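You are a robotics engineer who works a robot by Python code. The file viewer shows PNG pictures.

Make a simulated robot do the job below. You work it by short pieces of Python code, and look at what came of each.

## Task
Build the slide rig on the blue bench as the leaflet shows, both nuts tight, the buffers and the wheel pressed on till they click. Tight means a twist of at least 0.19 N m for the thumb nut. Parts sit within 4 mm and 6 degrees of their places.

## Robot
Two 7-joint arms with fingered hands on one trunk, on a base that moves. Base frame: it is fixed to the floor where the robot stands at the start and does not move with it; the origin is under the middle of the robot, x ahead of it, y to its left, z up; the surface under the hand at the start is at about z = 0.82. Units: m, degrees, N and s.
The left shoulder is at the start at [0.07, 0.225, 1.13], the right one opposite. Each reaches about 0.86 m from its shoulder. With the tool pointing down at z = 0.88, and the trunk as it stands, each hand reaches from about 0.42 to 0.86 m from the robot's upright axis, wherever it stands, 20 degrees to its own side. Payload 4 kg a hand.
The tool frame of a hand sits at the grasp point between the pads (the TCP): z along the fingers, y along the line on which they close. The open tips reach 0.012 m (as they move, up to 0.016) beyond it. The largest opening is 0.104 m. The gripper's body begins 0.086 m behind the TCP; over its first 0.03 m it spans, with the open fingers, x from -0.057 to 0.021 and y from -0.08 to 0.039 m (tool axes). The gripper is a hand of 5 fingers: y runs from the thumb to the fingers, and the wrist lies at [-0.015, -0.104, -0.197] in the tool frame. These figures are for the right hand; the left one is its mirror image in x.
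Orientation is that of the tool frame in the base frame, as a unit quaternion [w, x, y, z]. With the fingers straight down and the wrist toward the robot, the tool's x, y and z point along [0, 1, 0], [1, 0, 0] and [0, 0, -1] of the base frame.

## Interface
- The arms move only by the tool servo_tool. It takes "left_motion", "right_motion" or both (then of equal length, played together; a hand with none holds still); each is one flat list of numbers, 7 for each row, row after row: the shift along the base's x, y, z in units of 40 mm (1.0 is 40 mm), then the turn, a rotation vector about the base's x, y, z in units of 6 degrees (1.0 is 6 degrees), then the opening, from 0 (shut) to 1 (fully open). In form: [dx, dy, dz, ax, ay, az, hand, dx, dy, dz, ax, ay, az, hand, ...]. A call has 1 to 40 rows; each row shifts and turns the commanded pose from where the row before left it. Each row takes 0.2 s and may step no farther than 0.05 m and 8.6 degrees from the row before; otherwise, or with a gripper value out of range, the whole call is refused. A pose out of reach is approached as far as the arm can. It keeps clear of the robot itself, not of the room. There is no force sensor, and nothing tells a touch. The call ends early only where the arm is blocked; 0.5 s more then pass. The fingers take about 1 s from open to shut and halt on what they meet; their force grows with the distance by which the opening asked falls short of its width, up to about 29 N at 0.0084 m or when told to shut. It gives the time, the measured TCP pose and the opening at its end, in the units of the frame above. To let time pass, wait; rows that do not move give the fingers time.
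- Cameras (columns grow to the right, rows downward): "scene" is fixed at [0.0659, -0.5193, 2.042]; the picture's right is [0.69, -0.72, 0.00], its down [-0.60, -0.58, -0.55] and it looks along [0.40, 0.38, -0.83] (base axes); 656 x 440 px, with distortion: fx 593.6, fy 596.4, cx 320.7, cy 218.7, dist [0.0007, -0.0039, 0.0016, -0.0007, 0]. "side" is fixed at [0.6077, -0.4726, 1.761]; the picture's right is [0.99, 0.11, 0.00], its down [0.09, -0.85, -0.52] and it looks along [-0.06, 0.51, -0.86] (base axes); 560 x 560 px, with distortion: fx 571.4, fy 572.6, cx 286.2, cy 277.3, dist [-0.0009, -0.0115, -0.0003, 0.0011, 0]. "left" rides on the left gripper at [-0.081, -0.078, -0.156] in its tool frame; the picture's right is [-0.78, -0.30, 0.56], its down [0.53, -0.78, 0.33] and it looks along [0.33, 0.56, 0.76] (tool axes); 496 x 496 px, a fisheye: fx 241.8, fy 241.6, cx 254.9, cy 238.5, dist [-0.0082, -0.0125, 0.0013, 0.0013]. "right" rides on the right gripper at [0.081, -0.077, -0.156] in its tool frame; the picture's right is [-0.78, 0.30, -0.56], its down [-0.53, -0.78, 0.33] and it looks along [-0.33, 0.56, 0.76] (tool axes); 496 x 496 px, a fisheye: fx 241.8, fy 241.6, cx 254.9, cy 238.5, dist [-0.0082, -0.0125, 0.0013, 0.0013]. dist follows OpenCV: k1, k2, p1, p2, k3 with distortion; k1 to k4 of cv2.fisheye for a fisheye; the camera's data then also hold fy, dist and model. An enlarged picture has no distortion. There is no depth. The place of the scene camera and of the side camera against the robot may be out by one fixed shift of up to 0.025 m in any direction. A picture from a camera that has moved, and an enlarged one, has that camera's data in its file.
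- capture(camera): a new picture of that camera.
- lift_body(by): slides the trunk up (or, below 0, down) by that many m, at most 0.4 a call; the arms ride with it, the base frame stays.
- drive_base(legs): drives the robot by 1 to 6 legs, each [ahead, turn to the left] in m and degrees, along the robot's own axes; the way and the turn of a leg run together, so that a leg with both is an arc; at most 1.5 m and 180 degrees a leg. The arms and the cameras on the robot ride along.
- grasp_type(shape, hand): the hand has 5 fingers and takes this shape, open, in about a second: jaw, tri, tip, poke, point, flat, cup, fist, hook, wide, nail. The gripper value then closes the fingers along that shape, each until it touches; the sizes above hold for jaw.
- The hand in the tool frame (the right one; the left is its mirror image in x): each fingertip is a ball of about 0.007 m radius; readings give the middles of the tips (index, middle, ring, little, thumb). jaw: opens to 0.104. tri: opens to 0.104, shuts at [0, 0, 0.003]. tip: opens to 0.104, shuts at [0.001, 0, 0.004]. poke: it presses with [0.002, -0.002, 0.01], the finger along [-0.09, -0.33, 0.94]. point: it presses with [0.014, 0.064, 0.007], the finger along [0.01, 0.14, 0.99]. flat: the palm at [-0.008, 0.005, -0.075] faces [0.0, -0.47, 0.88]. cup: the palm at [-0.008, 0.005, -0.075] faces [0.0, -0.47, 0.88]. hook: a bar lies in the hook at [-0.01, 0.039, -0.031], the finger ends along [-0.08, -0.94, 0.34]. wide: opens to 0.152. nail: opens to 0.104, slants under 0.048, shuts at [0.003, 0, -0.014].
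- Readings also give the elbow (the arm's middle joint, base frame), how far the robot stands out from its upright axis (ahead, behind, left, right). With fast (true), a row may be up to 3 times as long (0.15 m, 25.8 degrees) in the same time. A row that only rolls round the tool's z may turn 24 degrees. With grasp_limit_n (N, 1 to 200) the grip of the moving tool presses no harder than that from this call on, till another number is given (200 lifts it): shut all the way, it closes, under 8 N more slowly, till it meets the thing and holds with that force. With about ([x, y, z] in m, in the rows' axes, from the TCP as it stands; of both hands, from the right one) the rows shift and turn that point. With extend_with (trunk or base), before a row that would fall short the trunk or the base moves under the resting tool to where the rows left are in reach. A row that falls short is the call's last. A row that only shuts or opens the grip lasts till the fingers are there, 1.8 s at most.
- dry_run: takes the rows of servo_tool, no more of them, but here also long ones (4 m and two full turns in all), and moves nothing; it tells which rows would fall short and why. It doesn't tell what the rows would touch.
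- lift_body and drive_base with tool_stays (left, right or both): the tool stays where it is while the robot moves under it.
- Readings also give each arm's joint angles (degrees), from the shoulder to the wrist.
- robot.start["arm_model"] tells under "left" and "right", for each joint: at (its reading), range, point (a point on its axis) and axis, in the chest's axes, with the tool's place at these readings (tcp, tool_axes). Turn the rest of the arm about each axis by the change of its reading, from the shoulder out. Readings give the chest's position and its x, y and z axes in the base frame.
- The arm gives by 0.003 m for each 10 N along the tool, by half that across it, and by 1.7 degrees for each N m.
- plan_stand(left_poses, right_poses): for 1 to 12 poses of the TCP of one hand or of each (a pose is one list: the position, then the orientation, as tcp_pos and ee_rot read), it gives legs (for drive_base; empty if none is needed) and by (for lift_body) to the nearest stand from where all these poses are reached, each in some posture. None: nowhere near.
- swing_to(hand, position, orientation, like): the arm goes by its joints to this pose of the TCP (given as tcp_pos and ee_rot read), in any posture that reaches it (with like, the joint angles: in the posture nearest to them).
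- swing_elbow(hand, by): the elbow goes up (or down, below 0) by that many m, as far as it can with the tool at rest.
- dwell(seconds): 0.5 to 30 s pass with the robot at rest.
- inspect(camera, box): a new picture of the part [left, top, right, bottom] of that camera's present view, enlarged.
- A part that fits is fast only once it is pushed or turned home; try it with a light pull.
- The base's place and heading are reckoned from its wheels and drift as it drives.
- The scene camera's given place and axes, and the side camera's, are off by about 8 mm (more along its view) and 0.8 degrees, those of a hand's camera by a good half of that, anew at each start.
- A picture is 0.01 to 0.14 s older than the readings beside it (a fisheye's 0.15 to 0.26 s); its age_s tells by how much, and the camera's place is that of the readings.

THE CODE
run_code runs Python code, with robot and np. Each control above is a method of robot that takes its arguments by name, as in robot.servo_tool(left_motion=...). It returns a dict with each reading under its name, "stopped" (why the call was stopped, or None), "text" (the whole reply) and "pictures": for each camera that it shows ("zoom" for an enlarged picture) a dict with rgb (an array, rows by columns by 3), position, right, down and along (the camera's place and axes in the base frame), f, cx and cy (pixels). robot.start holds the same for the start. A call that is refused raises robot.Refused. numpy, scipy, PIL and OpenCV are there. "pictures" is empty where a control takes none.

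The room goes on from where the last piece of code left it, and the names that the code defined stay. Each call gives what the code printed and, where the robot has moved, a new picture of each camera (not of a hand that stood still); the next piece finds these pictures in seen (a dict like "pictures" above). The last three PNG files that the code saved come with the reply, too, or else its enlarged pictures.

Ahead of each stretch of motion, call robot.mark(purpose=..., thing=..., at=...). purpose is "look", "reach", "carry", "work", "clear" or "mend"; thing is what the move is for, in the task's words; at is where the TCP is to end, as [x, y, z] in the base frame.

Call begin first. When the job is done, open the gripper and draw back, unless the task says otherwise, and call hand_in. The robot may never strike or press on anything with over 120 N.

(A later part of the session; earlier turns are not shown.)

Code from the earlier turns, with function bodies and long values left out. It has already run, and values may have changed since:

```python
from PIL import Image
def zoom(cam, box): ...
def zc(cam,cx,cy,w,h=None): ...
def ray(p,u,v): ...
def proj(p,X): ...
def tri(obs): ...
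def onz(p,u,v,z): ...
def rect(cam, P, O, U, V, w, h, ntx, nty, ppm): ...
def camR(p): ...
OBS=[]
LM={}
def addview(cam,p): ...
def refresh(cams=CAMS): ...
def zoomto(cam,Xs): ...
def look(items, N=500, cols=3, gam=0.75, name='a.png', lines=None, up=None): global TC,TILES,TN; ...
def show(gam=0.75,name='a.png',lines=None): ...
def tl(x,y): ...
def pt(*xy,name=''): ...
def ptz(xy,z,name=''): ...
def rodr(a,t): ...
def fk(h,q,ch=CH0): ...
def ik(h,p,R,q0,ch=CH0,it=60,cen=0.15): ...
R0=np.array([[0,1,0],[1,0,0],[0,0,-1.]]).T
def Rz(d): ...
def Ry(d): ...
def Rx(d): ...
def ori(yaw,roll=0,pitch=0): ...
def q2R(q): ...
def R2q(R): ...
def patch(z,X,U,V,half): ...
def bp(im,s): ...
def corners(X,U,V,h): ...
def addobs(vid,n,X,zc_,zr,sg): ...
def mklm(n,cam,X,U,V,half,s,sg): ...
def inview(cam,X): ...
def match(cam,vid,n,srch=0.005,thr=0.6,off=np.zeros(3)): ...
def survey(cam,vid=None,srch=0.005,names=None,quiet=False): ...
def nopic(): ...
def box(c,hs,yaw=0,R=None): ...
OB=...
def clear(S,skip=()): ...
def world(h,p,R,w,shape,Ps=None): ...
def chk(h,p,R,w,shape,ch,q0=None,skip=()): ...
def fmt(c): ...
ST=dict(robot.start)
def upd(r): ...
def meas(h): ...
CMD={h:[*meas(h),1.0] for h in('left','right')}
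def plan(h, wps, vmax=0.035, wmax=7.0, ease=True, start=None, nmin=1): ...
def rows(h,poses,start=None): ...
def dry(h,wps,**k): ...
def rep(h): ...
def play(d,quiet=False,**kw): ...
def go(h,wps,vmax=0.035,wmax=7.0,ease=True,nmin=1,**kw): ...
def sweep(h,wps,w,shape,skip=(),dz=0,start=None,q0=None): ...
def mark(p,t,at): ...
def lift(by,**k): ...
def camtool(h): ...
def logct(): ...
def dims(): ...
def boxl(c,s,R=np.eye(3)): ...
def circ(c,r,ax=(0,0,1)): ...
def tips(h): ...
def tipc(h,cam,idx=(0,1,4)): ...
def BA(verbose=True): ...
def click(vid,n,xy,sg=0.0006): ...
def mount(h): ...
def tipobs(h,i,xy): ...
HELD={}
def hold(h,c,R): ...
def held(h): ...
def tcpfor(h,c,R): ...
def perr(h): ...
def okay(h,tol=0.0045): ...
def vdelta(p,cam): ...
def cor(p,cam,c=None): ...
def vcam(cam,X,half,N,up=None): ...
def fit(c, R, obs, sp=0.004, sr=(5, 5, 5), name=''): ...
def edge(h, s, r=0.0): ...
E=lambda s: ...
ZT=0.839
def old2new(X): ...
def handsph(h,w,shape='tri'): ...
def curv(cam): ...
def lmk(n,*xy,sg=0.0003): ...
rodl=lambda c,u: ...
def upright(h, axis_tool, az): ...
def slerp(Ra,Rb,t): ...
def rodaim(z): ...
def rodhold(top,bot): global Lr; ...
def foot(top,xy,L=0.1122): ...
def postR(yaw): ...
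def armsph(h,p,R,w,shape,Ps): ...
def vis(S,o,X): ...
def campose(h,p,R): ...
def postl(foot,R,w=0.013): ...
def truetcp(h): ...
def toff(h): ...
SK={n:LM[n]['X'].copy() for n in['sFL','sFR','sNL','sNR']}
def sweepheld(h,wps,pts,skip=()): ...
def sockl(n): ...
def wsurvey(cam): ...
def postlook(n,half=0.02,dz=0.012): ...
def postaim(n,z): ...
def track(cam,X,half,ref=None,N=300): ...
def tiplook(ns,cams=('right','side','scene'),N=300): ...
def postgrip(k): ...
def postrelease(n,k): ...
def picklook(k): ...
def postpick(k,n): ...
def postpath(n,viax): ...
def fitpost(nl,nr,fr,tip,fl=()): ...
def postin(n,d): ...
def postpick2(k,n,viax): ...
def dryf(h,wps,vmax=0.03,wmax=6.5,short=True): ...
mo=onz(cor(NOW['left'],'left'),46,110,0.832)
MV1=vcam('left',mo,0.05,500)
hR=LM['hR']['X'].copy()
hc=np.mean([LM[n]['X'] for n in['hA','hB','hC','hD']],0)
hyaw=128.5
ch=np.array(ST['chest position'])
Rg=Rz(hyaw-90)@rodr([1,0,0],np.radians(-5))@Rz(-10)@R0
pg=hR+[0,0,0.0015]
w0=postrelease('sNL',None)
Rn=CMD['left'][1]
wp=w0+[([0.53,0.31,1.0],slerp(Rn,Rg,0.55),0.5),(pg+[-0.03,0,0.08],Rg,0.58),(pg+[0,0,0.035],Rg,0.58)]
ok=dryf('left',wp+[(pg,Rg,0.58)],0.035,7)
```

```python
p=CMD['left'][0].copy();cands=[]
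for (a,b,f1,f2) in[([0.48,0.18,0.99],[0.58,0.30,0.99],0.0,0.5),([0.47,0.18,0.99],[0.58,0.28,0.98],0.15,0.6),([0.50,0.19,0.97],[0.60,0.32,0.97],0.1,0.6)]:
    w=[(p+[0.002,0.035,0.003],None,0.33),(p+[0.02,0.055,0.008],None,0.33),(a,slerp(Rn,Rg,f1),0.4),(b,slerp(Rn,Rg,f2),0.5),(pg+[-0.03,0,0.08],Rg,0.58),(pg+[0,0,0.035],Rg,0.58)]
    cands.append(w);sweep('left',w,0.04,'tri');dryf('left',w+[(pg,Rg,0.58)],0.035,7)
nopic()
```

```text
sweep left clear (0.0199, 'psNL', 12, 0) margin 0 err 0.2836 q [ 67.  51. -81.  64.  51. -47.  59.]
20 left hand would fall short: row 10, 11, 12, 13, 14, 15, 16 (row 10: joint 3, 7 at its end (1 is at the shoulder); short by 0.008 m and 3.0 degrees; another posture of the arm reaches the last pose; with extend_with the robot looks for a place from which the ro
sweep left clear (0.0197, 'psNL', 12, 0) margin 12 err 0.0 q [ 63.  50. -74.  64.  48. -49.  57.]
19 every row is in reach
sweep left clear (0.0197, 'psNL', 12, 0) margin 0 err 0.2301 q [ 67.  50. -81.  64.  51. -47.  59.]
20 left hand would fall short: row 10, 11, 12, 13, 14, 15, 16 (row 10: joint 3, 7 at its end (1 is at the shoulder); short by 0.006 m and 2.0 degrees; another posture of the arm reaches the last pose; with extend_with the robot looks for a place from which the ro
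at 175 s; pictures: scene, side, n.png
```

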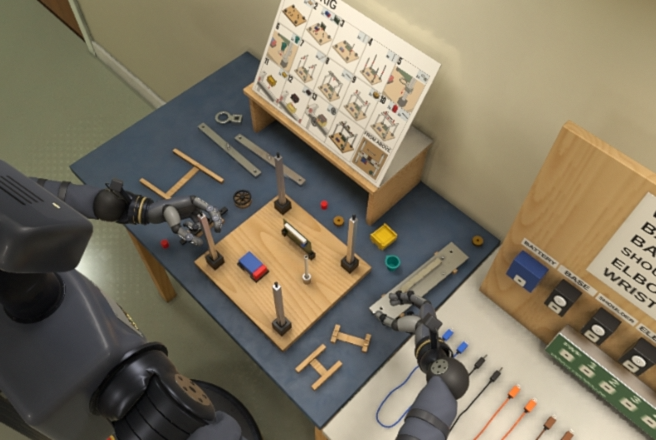

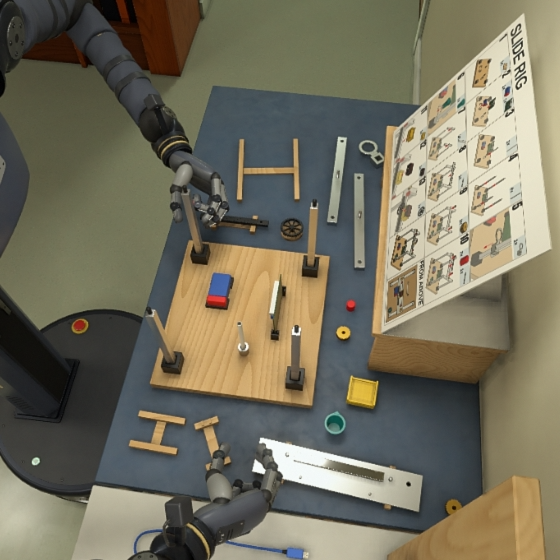

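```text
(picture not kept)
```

```python
w=list(cands[1]);w[2]=([0.47,0.19,0.99],slerp(Rn,Rg,0.25),0.4);w[3]=([0.58,0.29,0.98],slerp(Rn,Rg,0.65),0.5)
sweep('left',w,0.04,'tri')
if not dryf('left',w+[(pg,Rg,0.58)],0.035,7): w=cands[1]
go('left',w);refresh();logct();print(ST['left_fingertips'])
def holdl(c,R): return boxl(c-R[:,2]*0.008,[0.0255,0.0255,0.016],R)+boxl(c,[0.0136,0.0136,0],R)[:1]+circ(c+R[:,0]*0.038,0.021,R[:,2])+circ(c+R[:,0]*0.038,0.0155,R[:,2])
look([(c,(hc+hR)/2,0.05) for c in['left','side','scene']],N=450,lines=holdl(hc,Rz(hyaw)))
```

```text
sweep left clear (0.0195, 'psNL', 12, 0) margin 21 err 0.0 q [ 62.  50. -72.  64.  48. -50.  56.]
19 every row is in reach
t=180.4 left tcp [0.6828 0.4374 0.8724] err mm [-1.1 -0.4 -0.9] rot [-0.3  0.1 -0.2] w 0.0584 q [  88   48 -120   65   65  -35   70] chest z 1.2278
[[-0.0094, 0.0365, 0.0033], [0.0077, 0.0372, 0.0039], [0.0252, -0.0069, -0.0549], [0.0364, -0.0082, -0.0616], [0.0004, -0.0381, 0.003]]
at 180 s; pictures: scene, left, side, a.png
```

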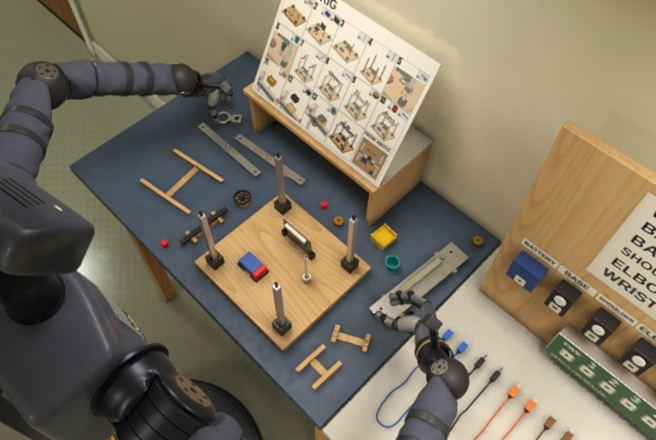

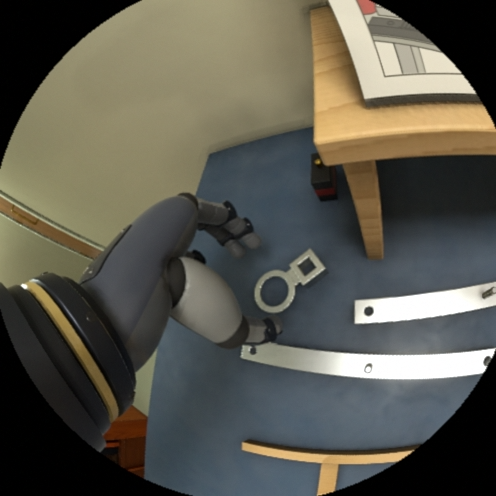

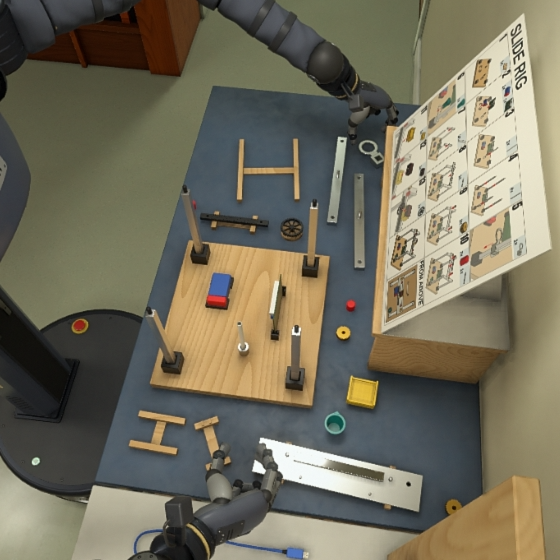

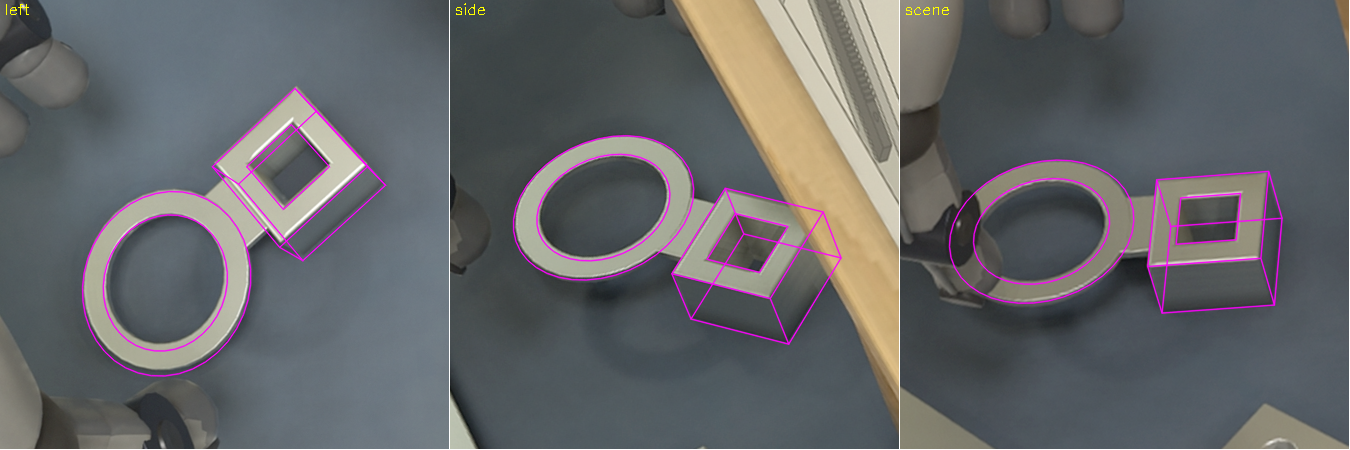

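```python
MV2=vcam('left',mo,0.05,500);Image.fromarray((255*(MV2['rgb']/255.)**0.5).astype(np.uint8)).save('b.png')
pg=hR+[0.0005,0,0.0015]
go('left',[(pg,Rg,0.56)],vmax=0.012,quiet=True);okay('left')
go('left',[(None,None,0.28)],grasp_limit_n=8);print(ST['left_fingertips'])
hold('left',hc,Rz(hyaw));mark('carry','ring holder',[0.369,-0.076,0.886])
go('left',[(pg+[-0.003,0,0.03],None,None)],vmax=0.008)
refresh();c,R=held('left')
look([(cm,c+R[:,0]*0.02,0.05) for cm in['left','side','scene']],N=450,lines=holdl(c,R))
```

```text
t=182.8 left tcp [0.6836 0.4372 0.8386] err mm [-0.8 -0.6  0.3] rot [-0.3  0.1 -0.2] w 0.0319 q [  83   46 -119   60   64  -32   71] chest z 1.2278
[[-0.0083, 0.0206, 0.003], [0.0078, 0.0209, 0.0028], [0.0242, -0.0073, -0.06], [0.0366, -0.0069, -0.0667], [-0.0006, -0.0198, 0.0028]]
t=184.4 left tcp [0.6801 0.439  0.8679] err mm [-1.3  1.2 -0.4] rot [-0.3  0.  -0. ] w 0.0288 q [  88   48 -120   65   64  -34   71] chest z 1.2283
at 184 s; pictures: scene, left, side, b.png, a.png
```

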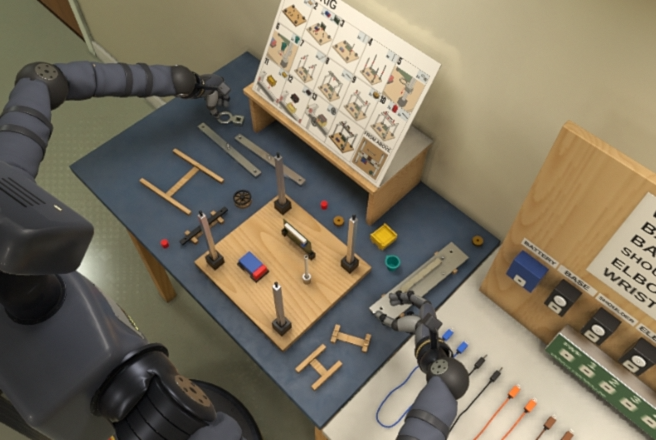

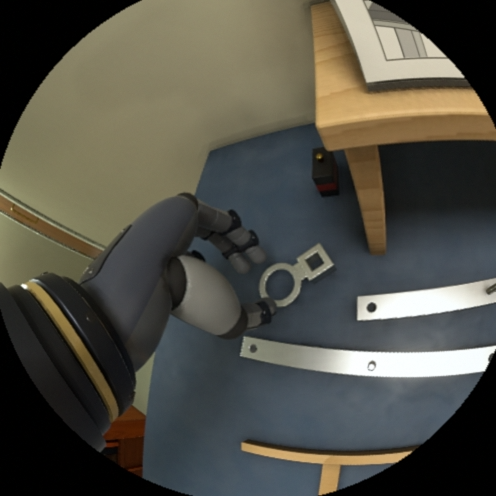

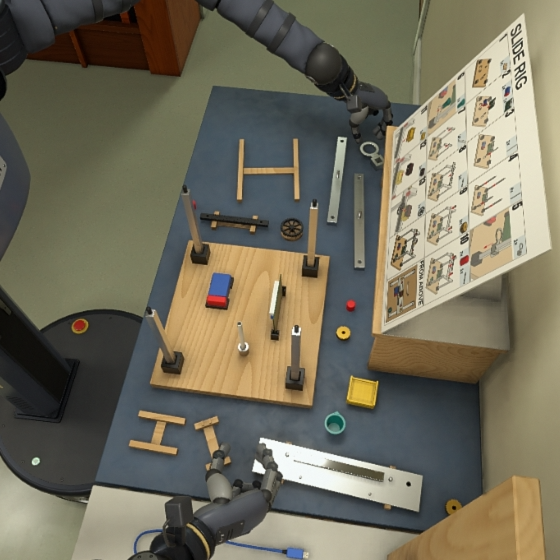

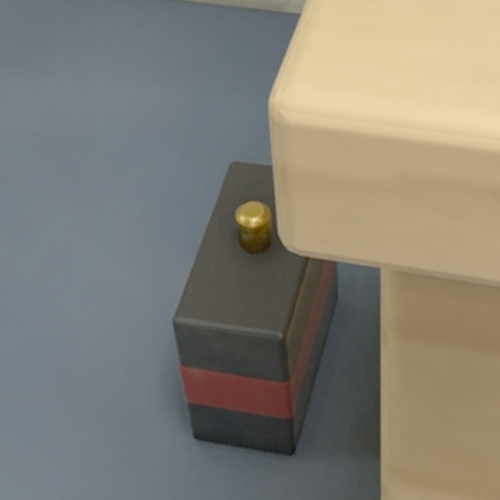

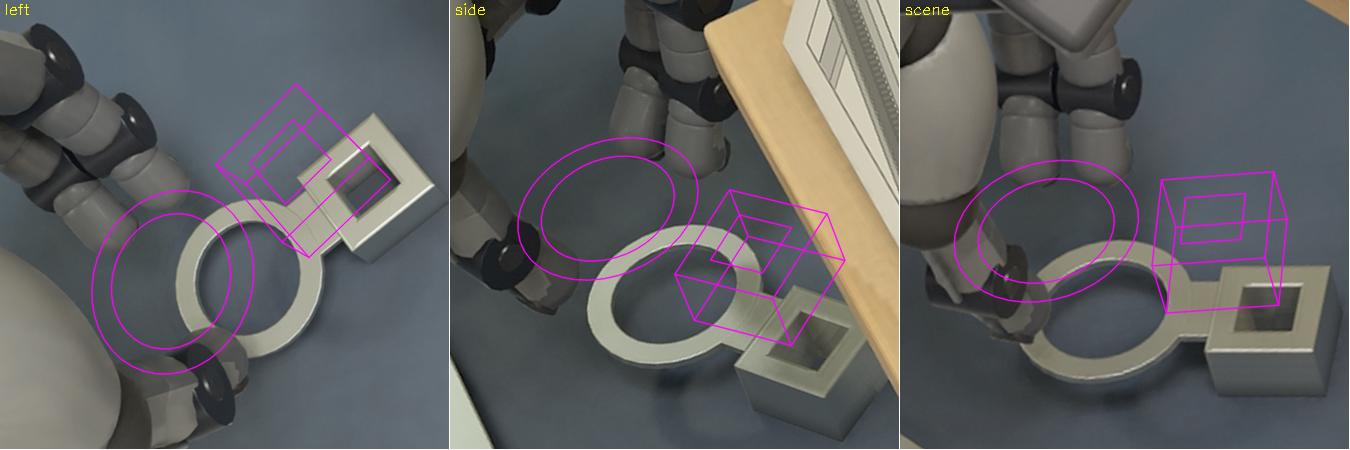

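```python
a=0.01275
hc,Rh=fit(hc,Rz(hyaw),[((373,112),(-a,-a,0)),((433,188),(-a,a,0)),((355,250),(a,a,0)),((297,177),(a,-a,0)),((734,367),(a,a,0)),((829,391),(-a,a,0)),((797,286),(a,-a,0)),((1204,350),(a,a,0)),((1315,348),(-a,a,0)),((1330,266),(-a,-a,0)),((1222,266),(a,-a,0))],sp=0.01,sr=(1,1,10))
hyaw=np.degrees(np.arctan2(Rh[1,0],Rh[0,0]));hR=hc+Rh[:,0]*0.038;print(hyaw,hR)
for n in['hA','hB','hC','hD','hDb','hR','hiA','hiD']: LM[n+'_old']=LM.pop(n)
OBS[:]=[(o[0],o[1]+'_old',*o[2:]) if o[1] in['hA','hB','hC','hD','hDb','hR','hiA','hiD'] else o for o in OBS]
for nm,a_,b_ in[('shaft',(251,155),(253,213)),('near L top',(181,237),(173,320)),('near R top',(283,245),(286,336)),('far L top',(230,147),(231,161)),('near L bot',(194,396),(194,437)),('near R bot',(293,403),(294,455))]: print(nm,tri([(MV1,*a_),(MV2,*b_)]))
show(lines=holdl(hc,Rh))
```

```text
fit [0.7078 0.401  0.8376] shift [ 0.3 -7.1  0.8] rot [-1.8  0.7 -4.4] sd [0.1 0.2 0.3] [0.5 0.6 0.3] res [ 0.4  0.4  0.3  1.2 -0.2  0.3 -0.3  1.2  0.3 -0.1  0.7  0.2 -0.2  0.2  0.2 -1.5 -0.5 -0.6 -0.7  0.2  0.1  0.1 -0.5 -0.3  0.1 -0.4 -0.2  0.8 -0.5  0.   0.2
 -0.5 -0.3]
124.06866327260315 [0.6865 0.4325 0.8369]
shaft (array([0.8066, 0.3925, 0.862 ]), [0.0003949263981348962, 0.0003949263981350613])
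near L top (array([0.7866, 0.4021, 0.8543]), [0.0001844490436917483, 0.00018444904369175748])
near R top (array([0.7876, 0.3827, 0.8531]), [0.00037111935557573427, 0.0003711193555757135])
far L top (array([0.8275, 0.4024, 0.8531]), [0.00018532390333512715, 0.0001853239033351551])
near L bot (array([0.7861, 0.4019, 0.8203]), [0.00034143570656626254, 0.000341435706566357])
near R bot (array([0.7857, 0.3825, 0.8202]), [0.0003272780428537796, 0.00032727804285382397])
at 184 s; pictures: a.png
```

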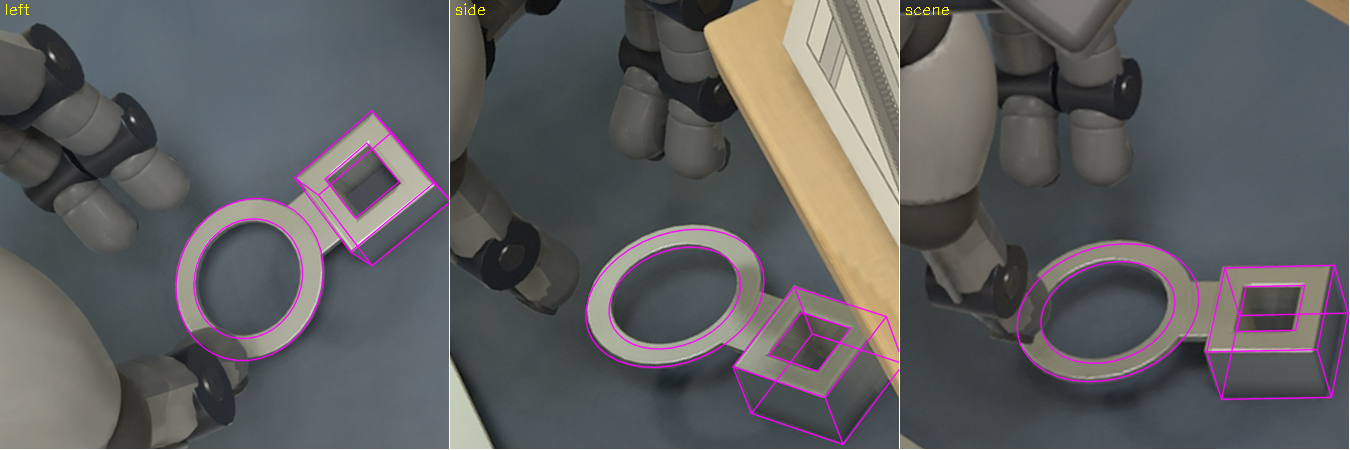

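```python
hc=np.array([0.7078,0.4013,0.8368]);hyaw=124.1;hR=hc+Rz(hyaw)[:,0]*0.038
Rg=Rz(hyaw-90)@rodr([1,0,0],np.radians(-5))@Rz(-8)@R0;pg=hR+[0.0008,-0.0005,-0.0027];mark('mend','ring holder',pg)
go('left',[(pg+[0,0,0.028],Rg,0.56)],vmax=0.004,nmin=4,quiet=True)
go('left',[(pg,Rg,0.56)],vmax=0.012,quiet=True);okay('left')
go('left',[(None,None,0.33)],grasp_limit_n=6);print(ST['left_fingertips'])
refresh()
look([(cm,hc+Rz(hyaw)[:,0]*0.025,0.045) for cm in['left','side','scene']],N=500,lines=holdl(hc,Rz(hyaw))[-2:])
```

```text
t=188.5 left tcp [0.687  0.4333 0.8339] err mm [-0.3  1.  -0.2] rot [-0.1 -0.1  0.1] w 0.0309 q [  82   45 -119   59   66  -30   68] chest z 1.2283
[[-0.0089, 0.0207, 0.0027], [0.0095, 0.0212, 0.0024], [0.0257, -0.0068, -0.0601], [0.0359, -0.007, -0.0655], [0.0004, -0.0192, 0.0016]]
at 188 s; pictures: scene, left, side, a.png
```

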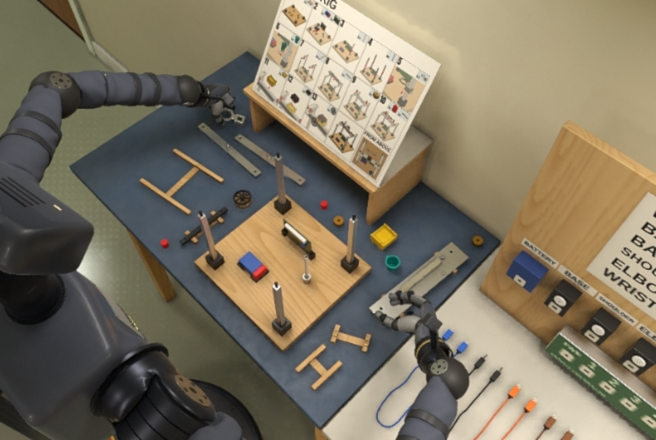

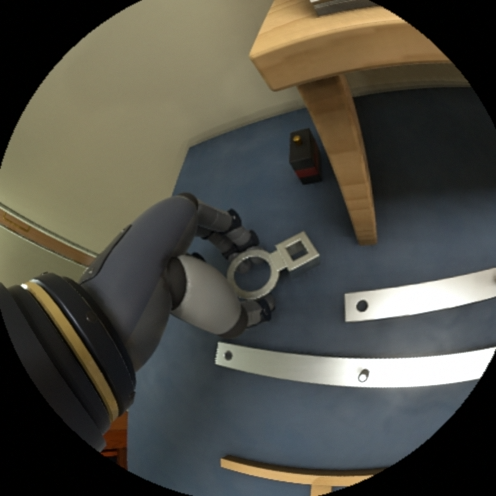

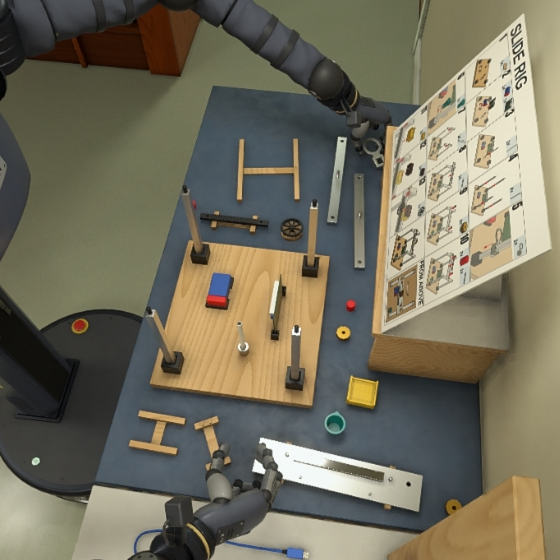

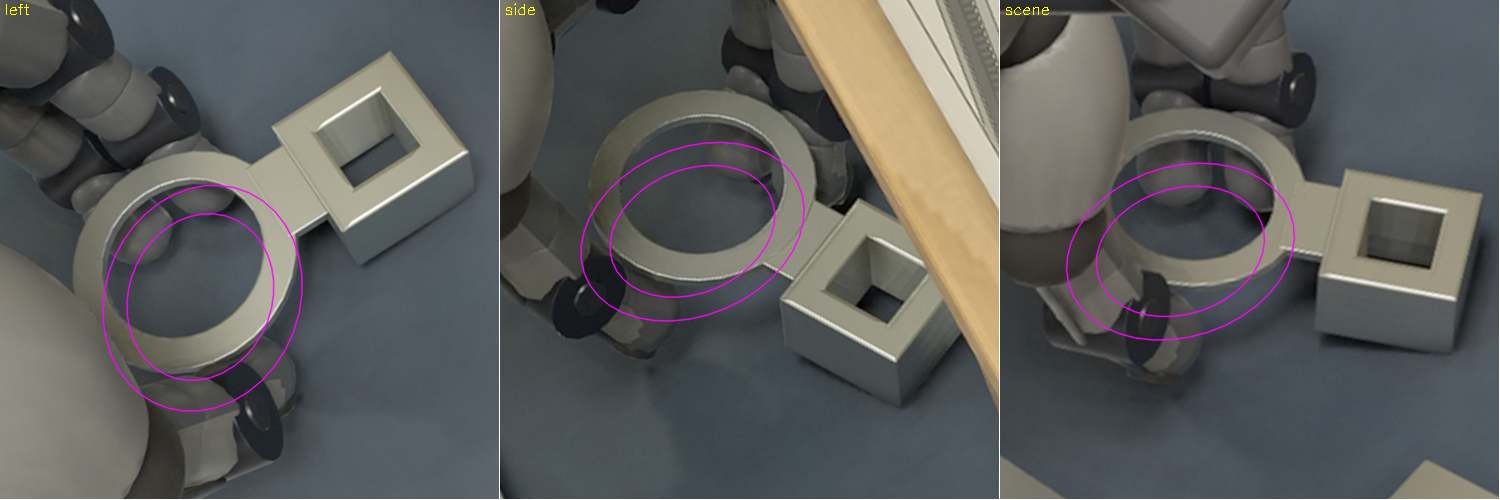

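```python
c1,R1=fit(hc,Rz(hyaw),[((390,51),(-a,-a,0)),((469,149),(-a,a,0)),((346,235),(a,a,0)),((272,127),(a,-a,0)),((779,297),(a,a,0)),((896,360),(-a,a,0)),((859,198),(a,-a,0)),((1319,274),(a,a,0)),((1456,298),(-a,a,0)),((1482,193),(-a,-a,0)),((1346,169),(a,-a,0)),((185,258),(0.038,0,0)),((703,183),(0.038,0,0)),((1192,197),(0.038,0,0))],sp=0.01,sr=(15,15,15))
hold('left',c1,R1);print('ring centre in tool',HELD['left'][0]+HELD['left'][1][:,0]*0.038,'normal',HELD['left'][1][:,2],'x',HELD['left'][1][:,0])
go('left',[(pg+[0,0,0.02],None,None)],vmax=0.005);print(ST['left_fingertips'])
refresh();c,R=held('left')
look([(cm,c+R[:,0]*0.02,0.045) for cm in['left','side','scene']],N=500,lines=holdl(c,R))
```

```text
fit [0.71   0.3979 0.8403] shift [ 2.2 -3.4  3.5] rot [ 9.9  9.4 -2.2] sd [0.1 0.2 0.3] [0.6 0.7 0.3] res [ 0.6 -0.   0.3  0.2 -0.2  0.   0.7  1.   0.6  0.2  0.6  0.4 -0.6  0.  -0.  -0.3 -0.2 -0.2 -0.6 -0.1 -0.2 -0.1 -0.1 -0.1  0.3 -0.6 -0.3  0.2 -0.6 -0.3 -0.2
 -0.1 -0.2  0.4  0.9  0.7 -0.8 -0.4 -0.4  0.1 -0.4 -0.3]
ring centre in tool [-0.0053  0.0019 -0.0146] normal [-0.3101  0.0776 -0.9475] x [ 0.9444 -0.0897 -0.3164]
t=190.2 left tcp [0.6865 0.4335 0.8544] err mm [-0.8  1.2  0.3] rot [-0.1 -0.1  0.1] w 0.034 q [  85   47 -118   61   66  -32   67] chest z 1.2283
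[[-0.0088, 0.0233, 0.0042], [0.0087, 0.0238, 0.0041], [0.0245, -0.0068, -0.0579], [0.0374, -0.0082, -0.0629], [-0.0003, -0.0237, 0.0026]]
at 190 s; pictures: scene, left, side, a.png
```

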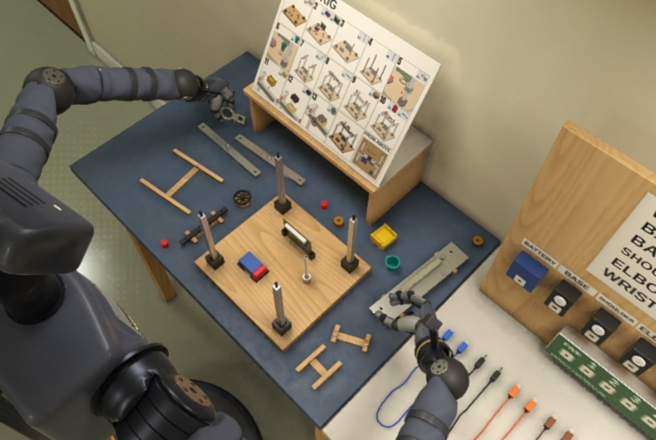

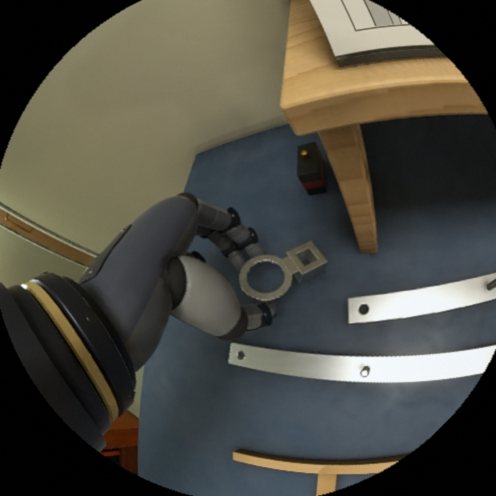

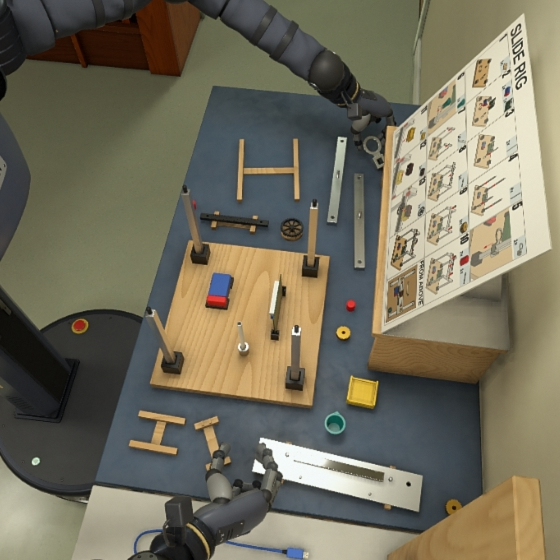

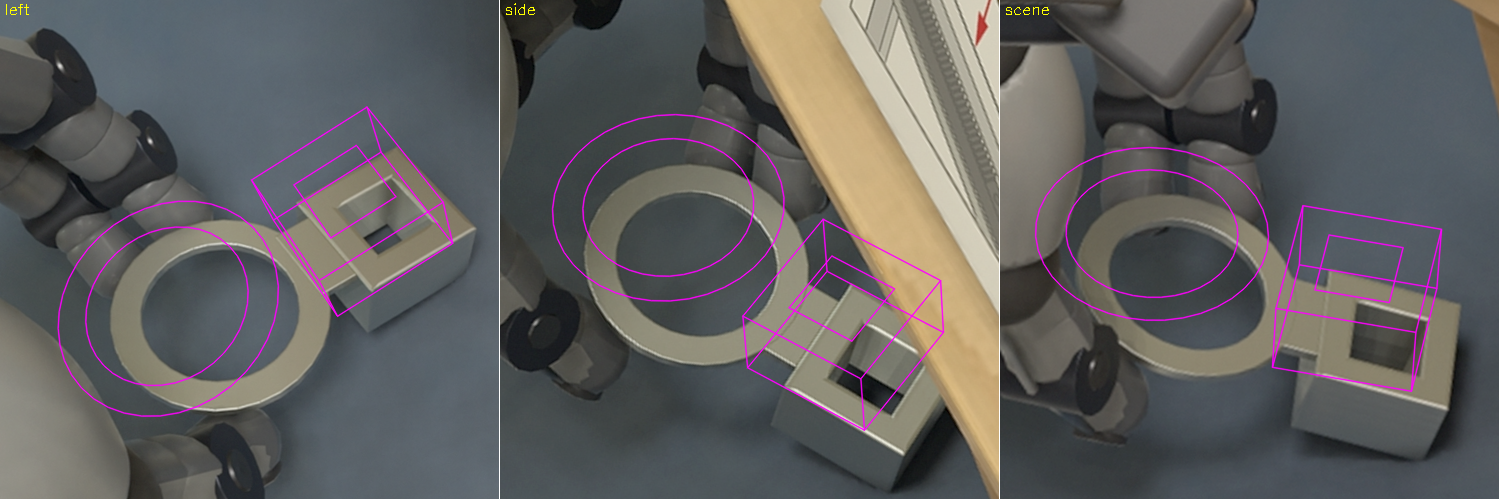

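```python
Rg2=ori(34,-25);mark('mend','ring holder',[0.70,0.41,0.875])
go('left',[(pg+[0,0,0.003],None,0.36)],vmax=0.005,quiet=True)
go('left',[(pg,None,0.62)],nmin=5,ease=False,quiet=True)
go('left',[(pg+[0,0,0.03],None,0.62),([0.70,0.41,0.88],Rg2,0.62)],vmax=0.012,wmax=5)
r=upd(robot.grasp_type(shape='tip',hand='left'));CMD['left'][2]=1.0
refresh();print(ST['left_fingertips'])
look([(cm,hc+Rz(hyaw)[:,0]*0.015,0.05) for cm in['left','side','scene']],N=500)
```

```text
t=195.9 left tcp [0.6995 0.4125 0.8791] err mm [-0.5  2.5 -0.9] rot [ 0.3 -0.  -0.3] w 0.0629 q [  83   52 -113   65   67  -22   79] chest z 1.2294
[[-0.0014, 0.0526, 0.0044], [0.0089, -0.0046, -0.0435], [0.0264, -0.0067, -0.0559], [0.0371, -0.0095, -0.0617], [-0.0001, -0.0586, 0.0028]]
at 198 s; pictures: scene, left, side, a.png
```

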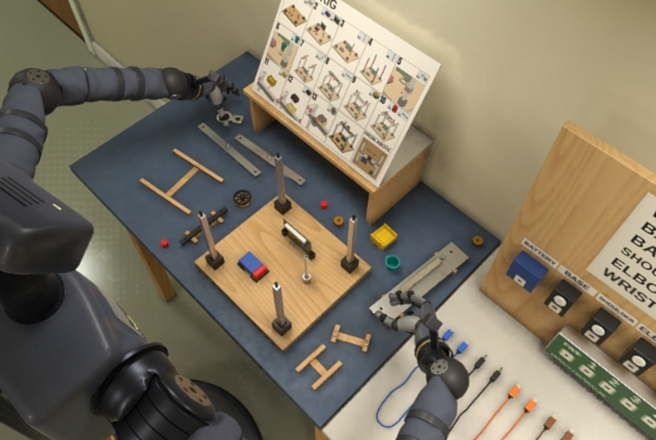

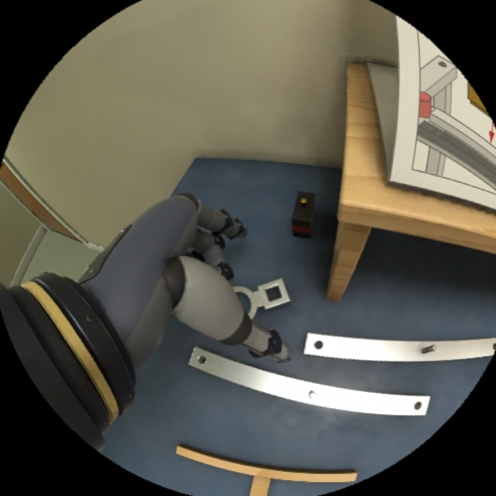

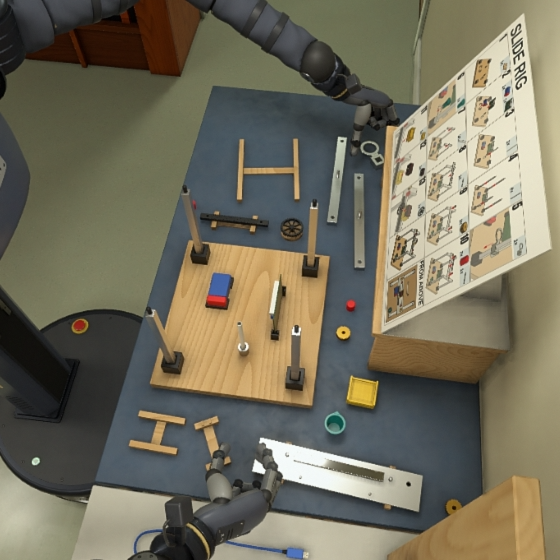

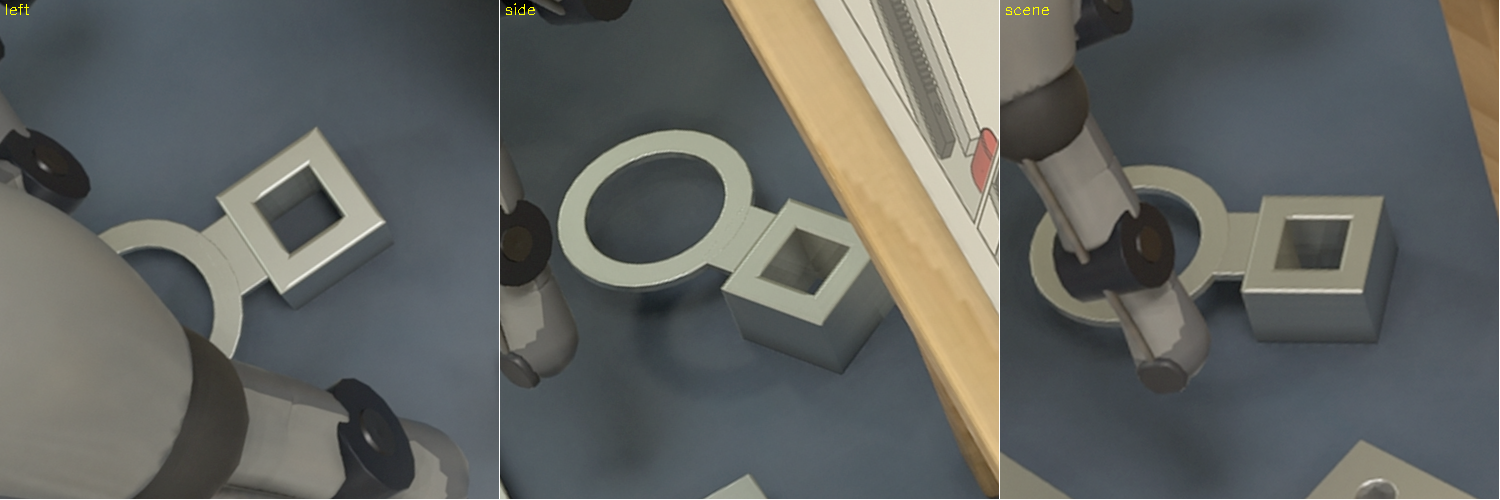

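```python
a=0.01275
obs=[((317,127),(-a,-a,0)),((386,221),(-a,a,0)),((283,293),(a,a,0)),((216,198),(a,-a,0)),((721,288),(a,a,0)),((822,325),(-a,a,0)),((790,198),(a,-a,0)),((1242,292),(a,a,0)),((1364,292),(-a,a,0)),((1384,197),(-a,-a,0)),((1261,196),(a,-a,0))]
hc,hR=fit(np.array([0.7078,0.4013,0.8368]),Rz(124),obs,sr=(1,1,20),name='holder')
print(hc,np.degrees(np.arctan2(hR[1,0],hR[0,0])))
look([(c,hc+hR@[0.018,0,0],0.045) for c in ['left','side','scene']],N=500,lines=holdl(hc,hR))
```

```text
holder fit [0.7075 0.4036 0.8369] shift [-0.3  2.3  0.1] rot [-0.4  1.1 -1.1] sd [0.1 0.2 0.3] [0.6 0.6 0.3] res [ 0.6  0.1  0.3  0.3 -0.3  0.1 -0.2  0.5  0.1  0.4  0.4  0.2 -0.6 -0.1 -0.1 -0.2 -0.2 -0.2 -0.5 -0.1 -0.1 -0.2  0.2  0.1  0.  -0.1 -0.1  0.2 -0.2 -0.   0.
 -0.2 -0.2]
[0.7075 0.4036 0.8369] 122.93327554555391
at 201 s; pictures: a.png
```

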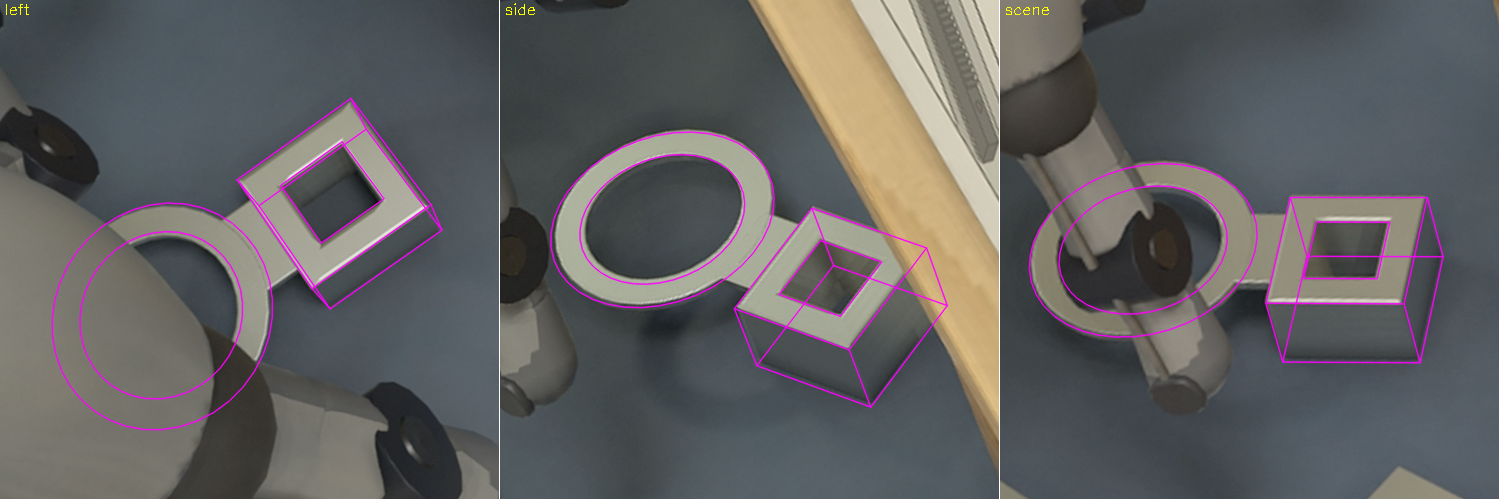

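```python
hyaw=122.9;hR=Rz(hyaw)
Rg=ori(hyaw-90,-25);pg=hc+hR@[0.004,0,0];pg[2]=0.833
print(pg, CMD['left'][0])
print(chk('left',pg,Rg,0.042,'tip',np.array(ST['chest position']),q0=np.array(ST['left_joint angles'])))
yawB=-1.47
Rf=ori(yawB,-25);off=Rz(yawB+90)@[0.004,0,0]
pf=np.array([*SK['sNR'][:2],0.868+0.016-0.0039])+off
print(pf)
for dz in [0,0.05,0.1,-0.05]:
    print('dz',dz)
    q=sweep('left',[(pg+[-0.02,0,0.05],Rg,0.2),([0.60,0.33,1.10],Rg,0.2),([0.45,0.05,1.13],ori(10,-25),0.2),(pf+[0,0,0.22],Rf,0.2),(pf,Rf,0.2)],0.025,'tip',skip=('psNR','sNR','bench'),dz=dz,start=[pg,Rg,0.2])
print(ST['left_elbow'],ST['trunk travel left (down, up)'])
```

```text
[0.7053 0.4069 0.833 ] [0.7  0.41 0.88]
{'q': array([ 60.8398,  48.2519, -80.3363,  57.1165,  61.3717, -27.6417,  63.8714]), 'err': np.float64(3.5246374307304836e-16), 'mg': np.float64(55.1165034528047), 'cl': (0.002687384425926722, 'bench', 10), 'Ps': array([[0.0704, 0.1541, 1.2295],
       [0.0704, 0.2241, 1.2295],
       [0.1279, 0.298 , 1.1974],
       [0.2767, 0.4572, 1.1182],
       [0.3702, 0.4624, 1.08  ],
       [0.565 , 0.4316, 1.0054],
       [0.6028, 0.434 , 0.9656]])}
[ 0.3677 -0.1099  0.8801]
dz 0
sweep left clear (0.0227, 'shelf', 0, 4) margin 9 err 0.0 q [ 48.  16. -90. 120.   8. -84. 107.]
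dz 0.05
sweep left clear (0.0227, 'shelf', 0, 4) margin 8 err 0.0 q [ 36.  16. -85. 114.  -0. -77.  99.]
dz 0.1
sweep left clear (0.0227, 'shelf', 0, 4) margin 8 err 0.0 q [ 26.  16. -80. 107.  -7. -69.  94.]
dz -0.05
sweep left clear (0.0081, 'psNL', 32, 33) margin 12 err 0.0 q [ 61.  14. -94. 125.  18. -88. 115.]
[0.2879, 0.4741, 1.1964] [-0.725, 0.215]
at 201 s; pictures: none, as the robot has not moved
```

```python
print(np.array(ST['left_fingertips']).round(4))
for roll in [-15,-20,-25,-30]:
    Rg=ori(0,roll);S=world('left',np.array([0,0.004,0.833]),Rg,0.025,'tip')
    d=np.hypot(np.maximum(abs(S[:,0])-0.006,0),np.maximum(abs(S[:,1])-0.006,0))-S[:,3]
    o=np.argsort(d)[:5];print(roll,[(int(i),round(d[i]*1000,1),round(S[i,2]-0.833,3)) for i in o],'low',[(int(i),round((S[i,2]-S[i,3]-0.821)*1000,1)) for i in np.argsort(S[:,2]-S[:,3])[:4]])
P=CMD['left'][0]
look([(c,P+[0,0,0.04],0.11) for c in ['side','scene']],N=700)
```

```text
[[-0.0014  0.0526  0.0044]
 [ 0.0089 -0.0046 -0.0435]
 [ 0.0264 -0.0067 -0.0559]
 [ 0.0371 -0.0095 -0.0617]
 [-0.0001 -0.0586  0.0028]]
-15 [(16, np.float64(-0.3), np.float64(0.093)), (15, np.float64(3.8), np.float64(0.078)), (10, np.float64(6.0), np.float64(-0.002)), (0, np.float64(6.0), np.float64(-0.002)), (11, np.float64(7.1), np.float64(0.014))] low [(10, np.float64(2.6)), (0, np.float64(2.6)), (1, np.float64(15.1)), (11, np.float64(17.0))]
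-20 [(0, np.float64(6.0), np.float64(-0.001)), (10, np.float64(6.0), np.float64(-0.002)), (11, np.float64(7.3), np.float64(0.014)), (16, np.float64(7.7), np.float64(0.091)), (15, np.float64(8.9), np.float64(0.077))] low [(10, np.float64(2.6)), (0, np.float64(3.0)), (1, np.float64(15.1)), (11, np.float64(16.6))]
-25 [(0, np.float64(6.0), np.float64(-0.001)), (10, np.float64(6.0), np.float64(-0.002)), (11, np.float64(7.6), np.float64(0.014)), (1, np.float64(9.0), np.float64(0.013)), (15, np.float64(14.4), np.float64(0.074))] low [(10, np.float64(2.7)), (0, np.float64(3.5)), (1, np.float64(15.1)), (11, np.float64(16.1))]
-30 [(0, np.float64(6.0), np.float64(-0.001)), (10, np.float64(6.0), np.float64(-0.002)), (11, np.float64(7.9), np.float64(0.013)), (1, np.float64(9.0), np.float64(0.012)), (12, np.float64(16.5), np.float64(0.031))] low [(10, np.float64(2.8)), (0, np.float64(3.9)), (1, np.float64(14.9)), (8, np.float64(15.2))]
at 203 s; pictures: a.png
```

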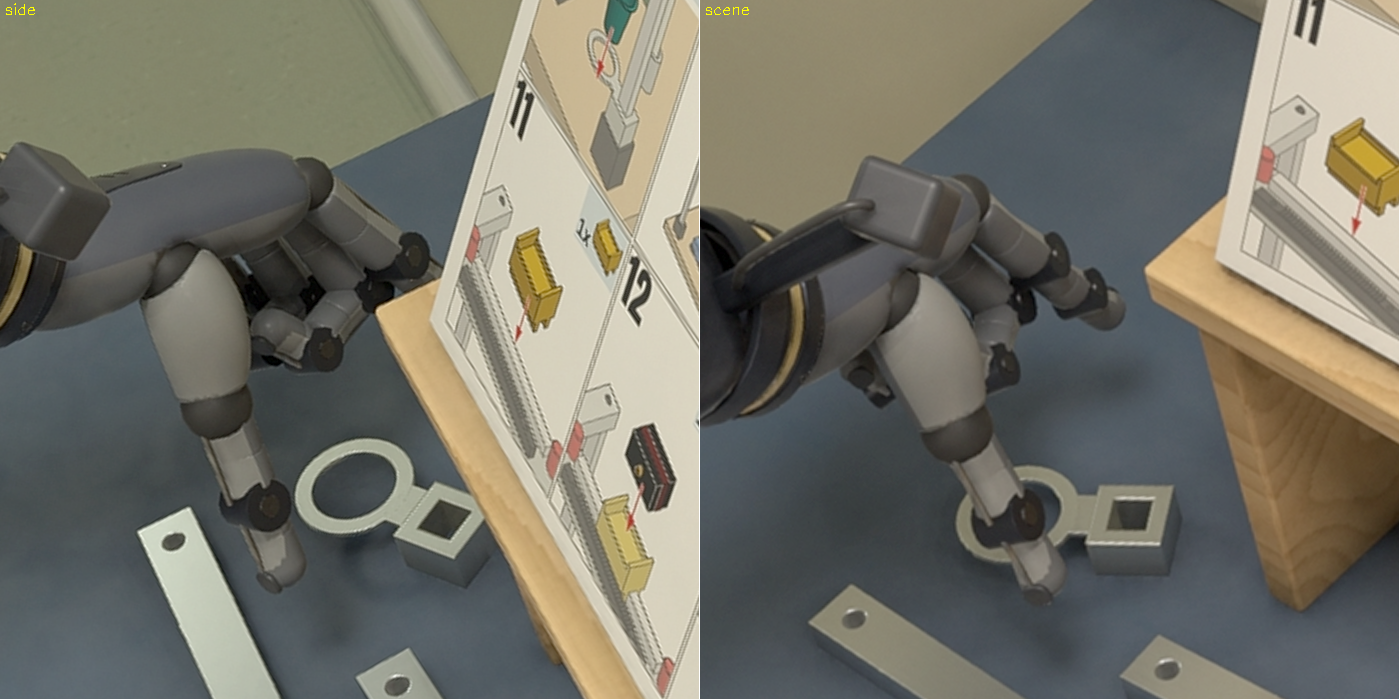

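```python
Rg=ori(hyaw-90,-25);pg=hc+hR@[0.006,0,0];pg[2]=0.8342
mark('reach','ring holder',pg)
go('left',[(pg+[0,0,0.018],Rg,0.45),(pg,Rg,0.42)],vmax=0.012,grasp_limit_n=8)
robot.dwell(seconds=0.5);refresh(['left','side','scene']);okay('left')
print(tips('left')[[0,4]], ((tips('left')[[0,4]]-hc)@hR*1000).round(1));toff('left')
look([(c,hc+hR@[0.012,0,0],0.05) for c in ['left','side','scene']],N=500,lines=holdl(hc,hR))
```

```text
t=205.0 left tcp [0.7041 0.4087 0.8342] err mm [-0.1  0.1  0. ] rot [-0.1 -0.2 -0. ] w 0.0436 q [  77   47 -113   57   71  -17   75] chest z 1.2294
[[0.7282 0.4218 0.8304]
 [0.6802 0.3917 0.8317]] [[  4.1 -27.2  -6.5]
 [  4.8  29.4  -5.2]]
left true-cmd [ 0.7  1.8 -1.2] read-cmd [-0.1  0.1  0. ]
at 205 s; pictures: scene, left, side, a.png
```

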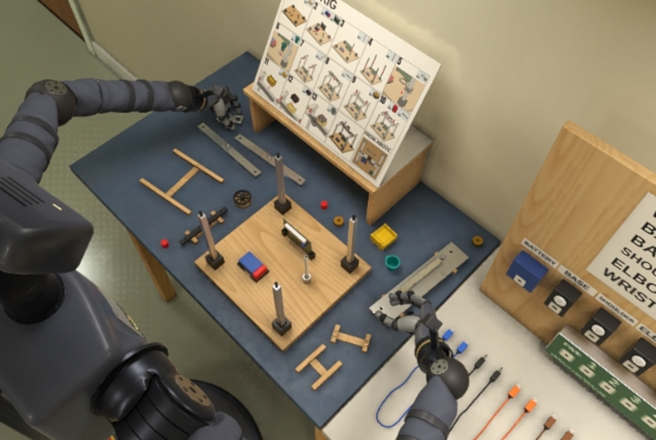

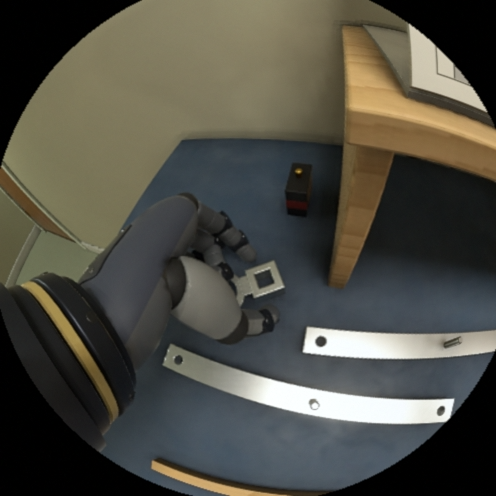

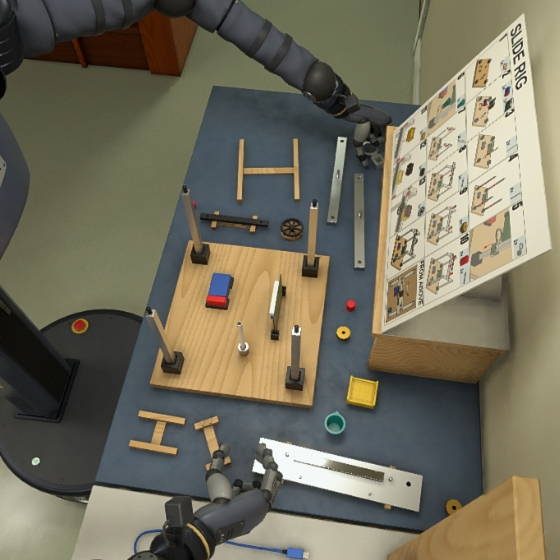

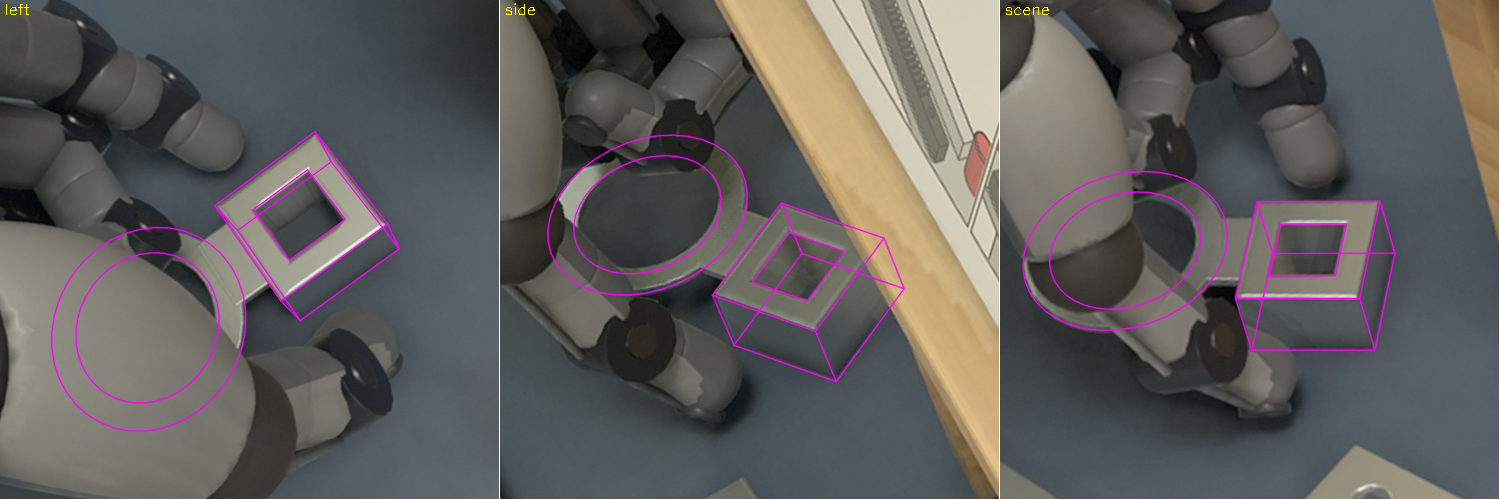

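```python
go('left',[(None,None,0.0)],grasp_limit_n=8)
refresh(['left','side','scene']);okay('left')
print(((tips('left')[[0,4]]-hc)@hR*1000).round(1))
look([(c,hc+hR@[0.012,0,0],0.05) for c in ['left','side','scene']],N=500,lines=holdl(hc,hR))
```

```text
t=207.4 left tcp [0.704  0.409  0.8343] err mm [-0.2  0.4  0.1] rot [-0.1 -0.2 -0. ] w 0.0229 q [  77   47 -113   57   71  -17   75] chest z 1.2294
[[  5.6 -15.6  -6.1]
 [  4.9  18.7  -5.1]]
at 207 s; pictures: scene, left, side, a.png
```

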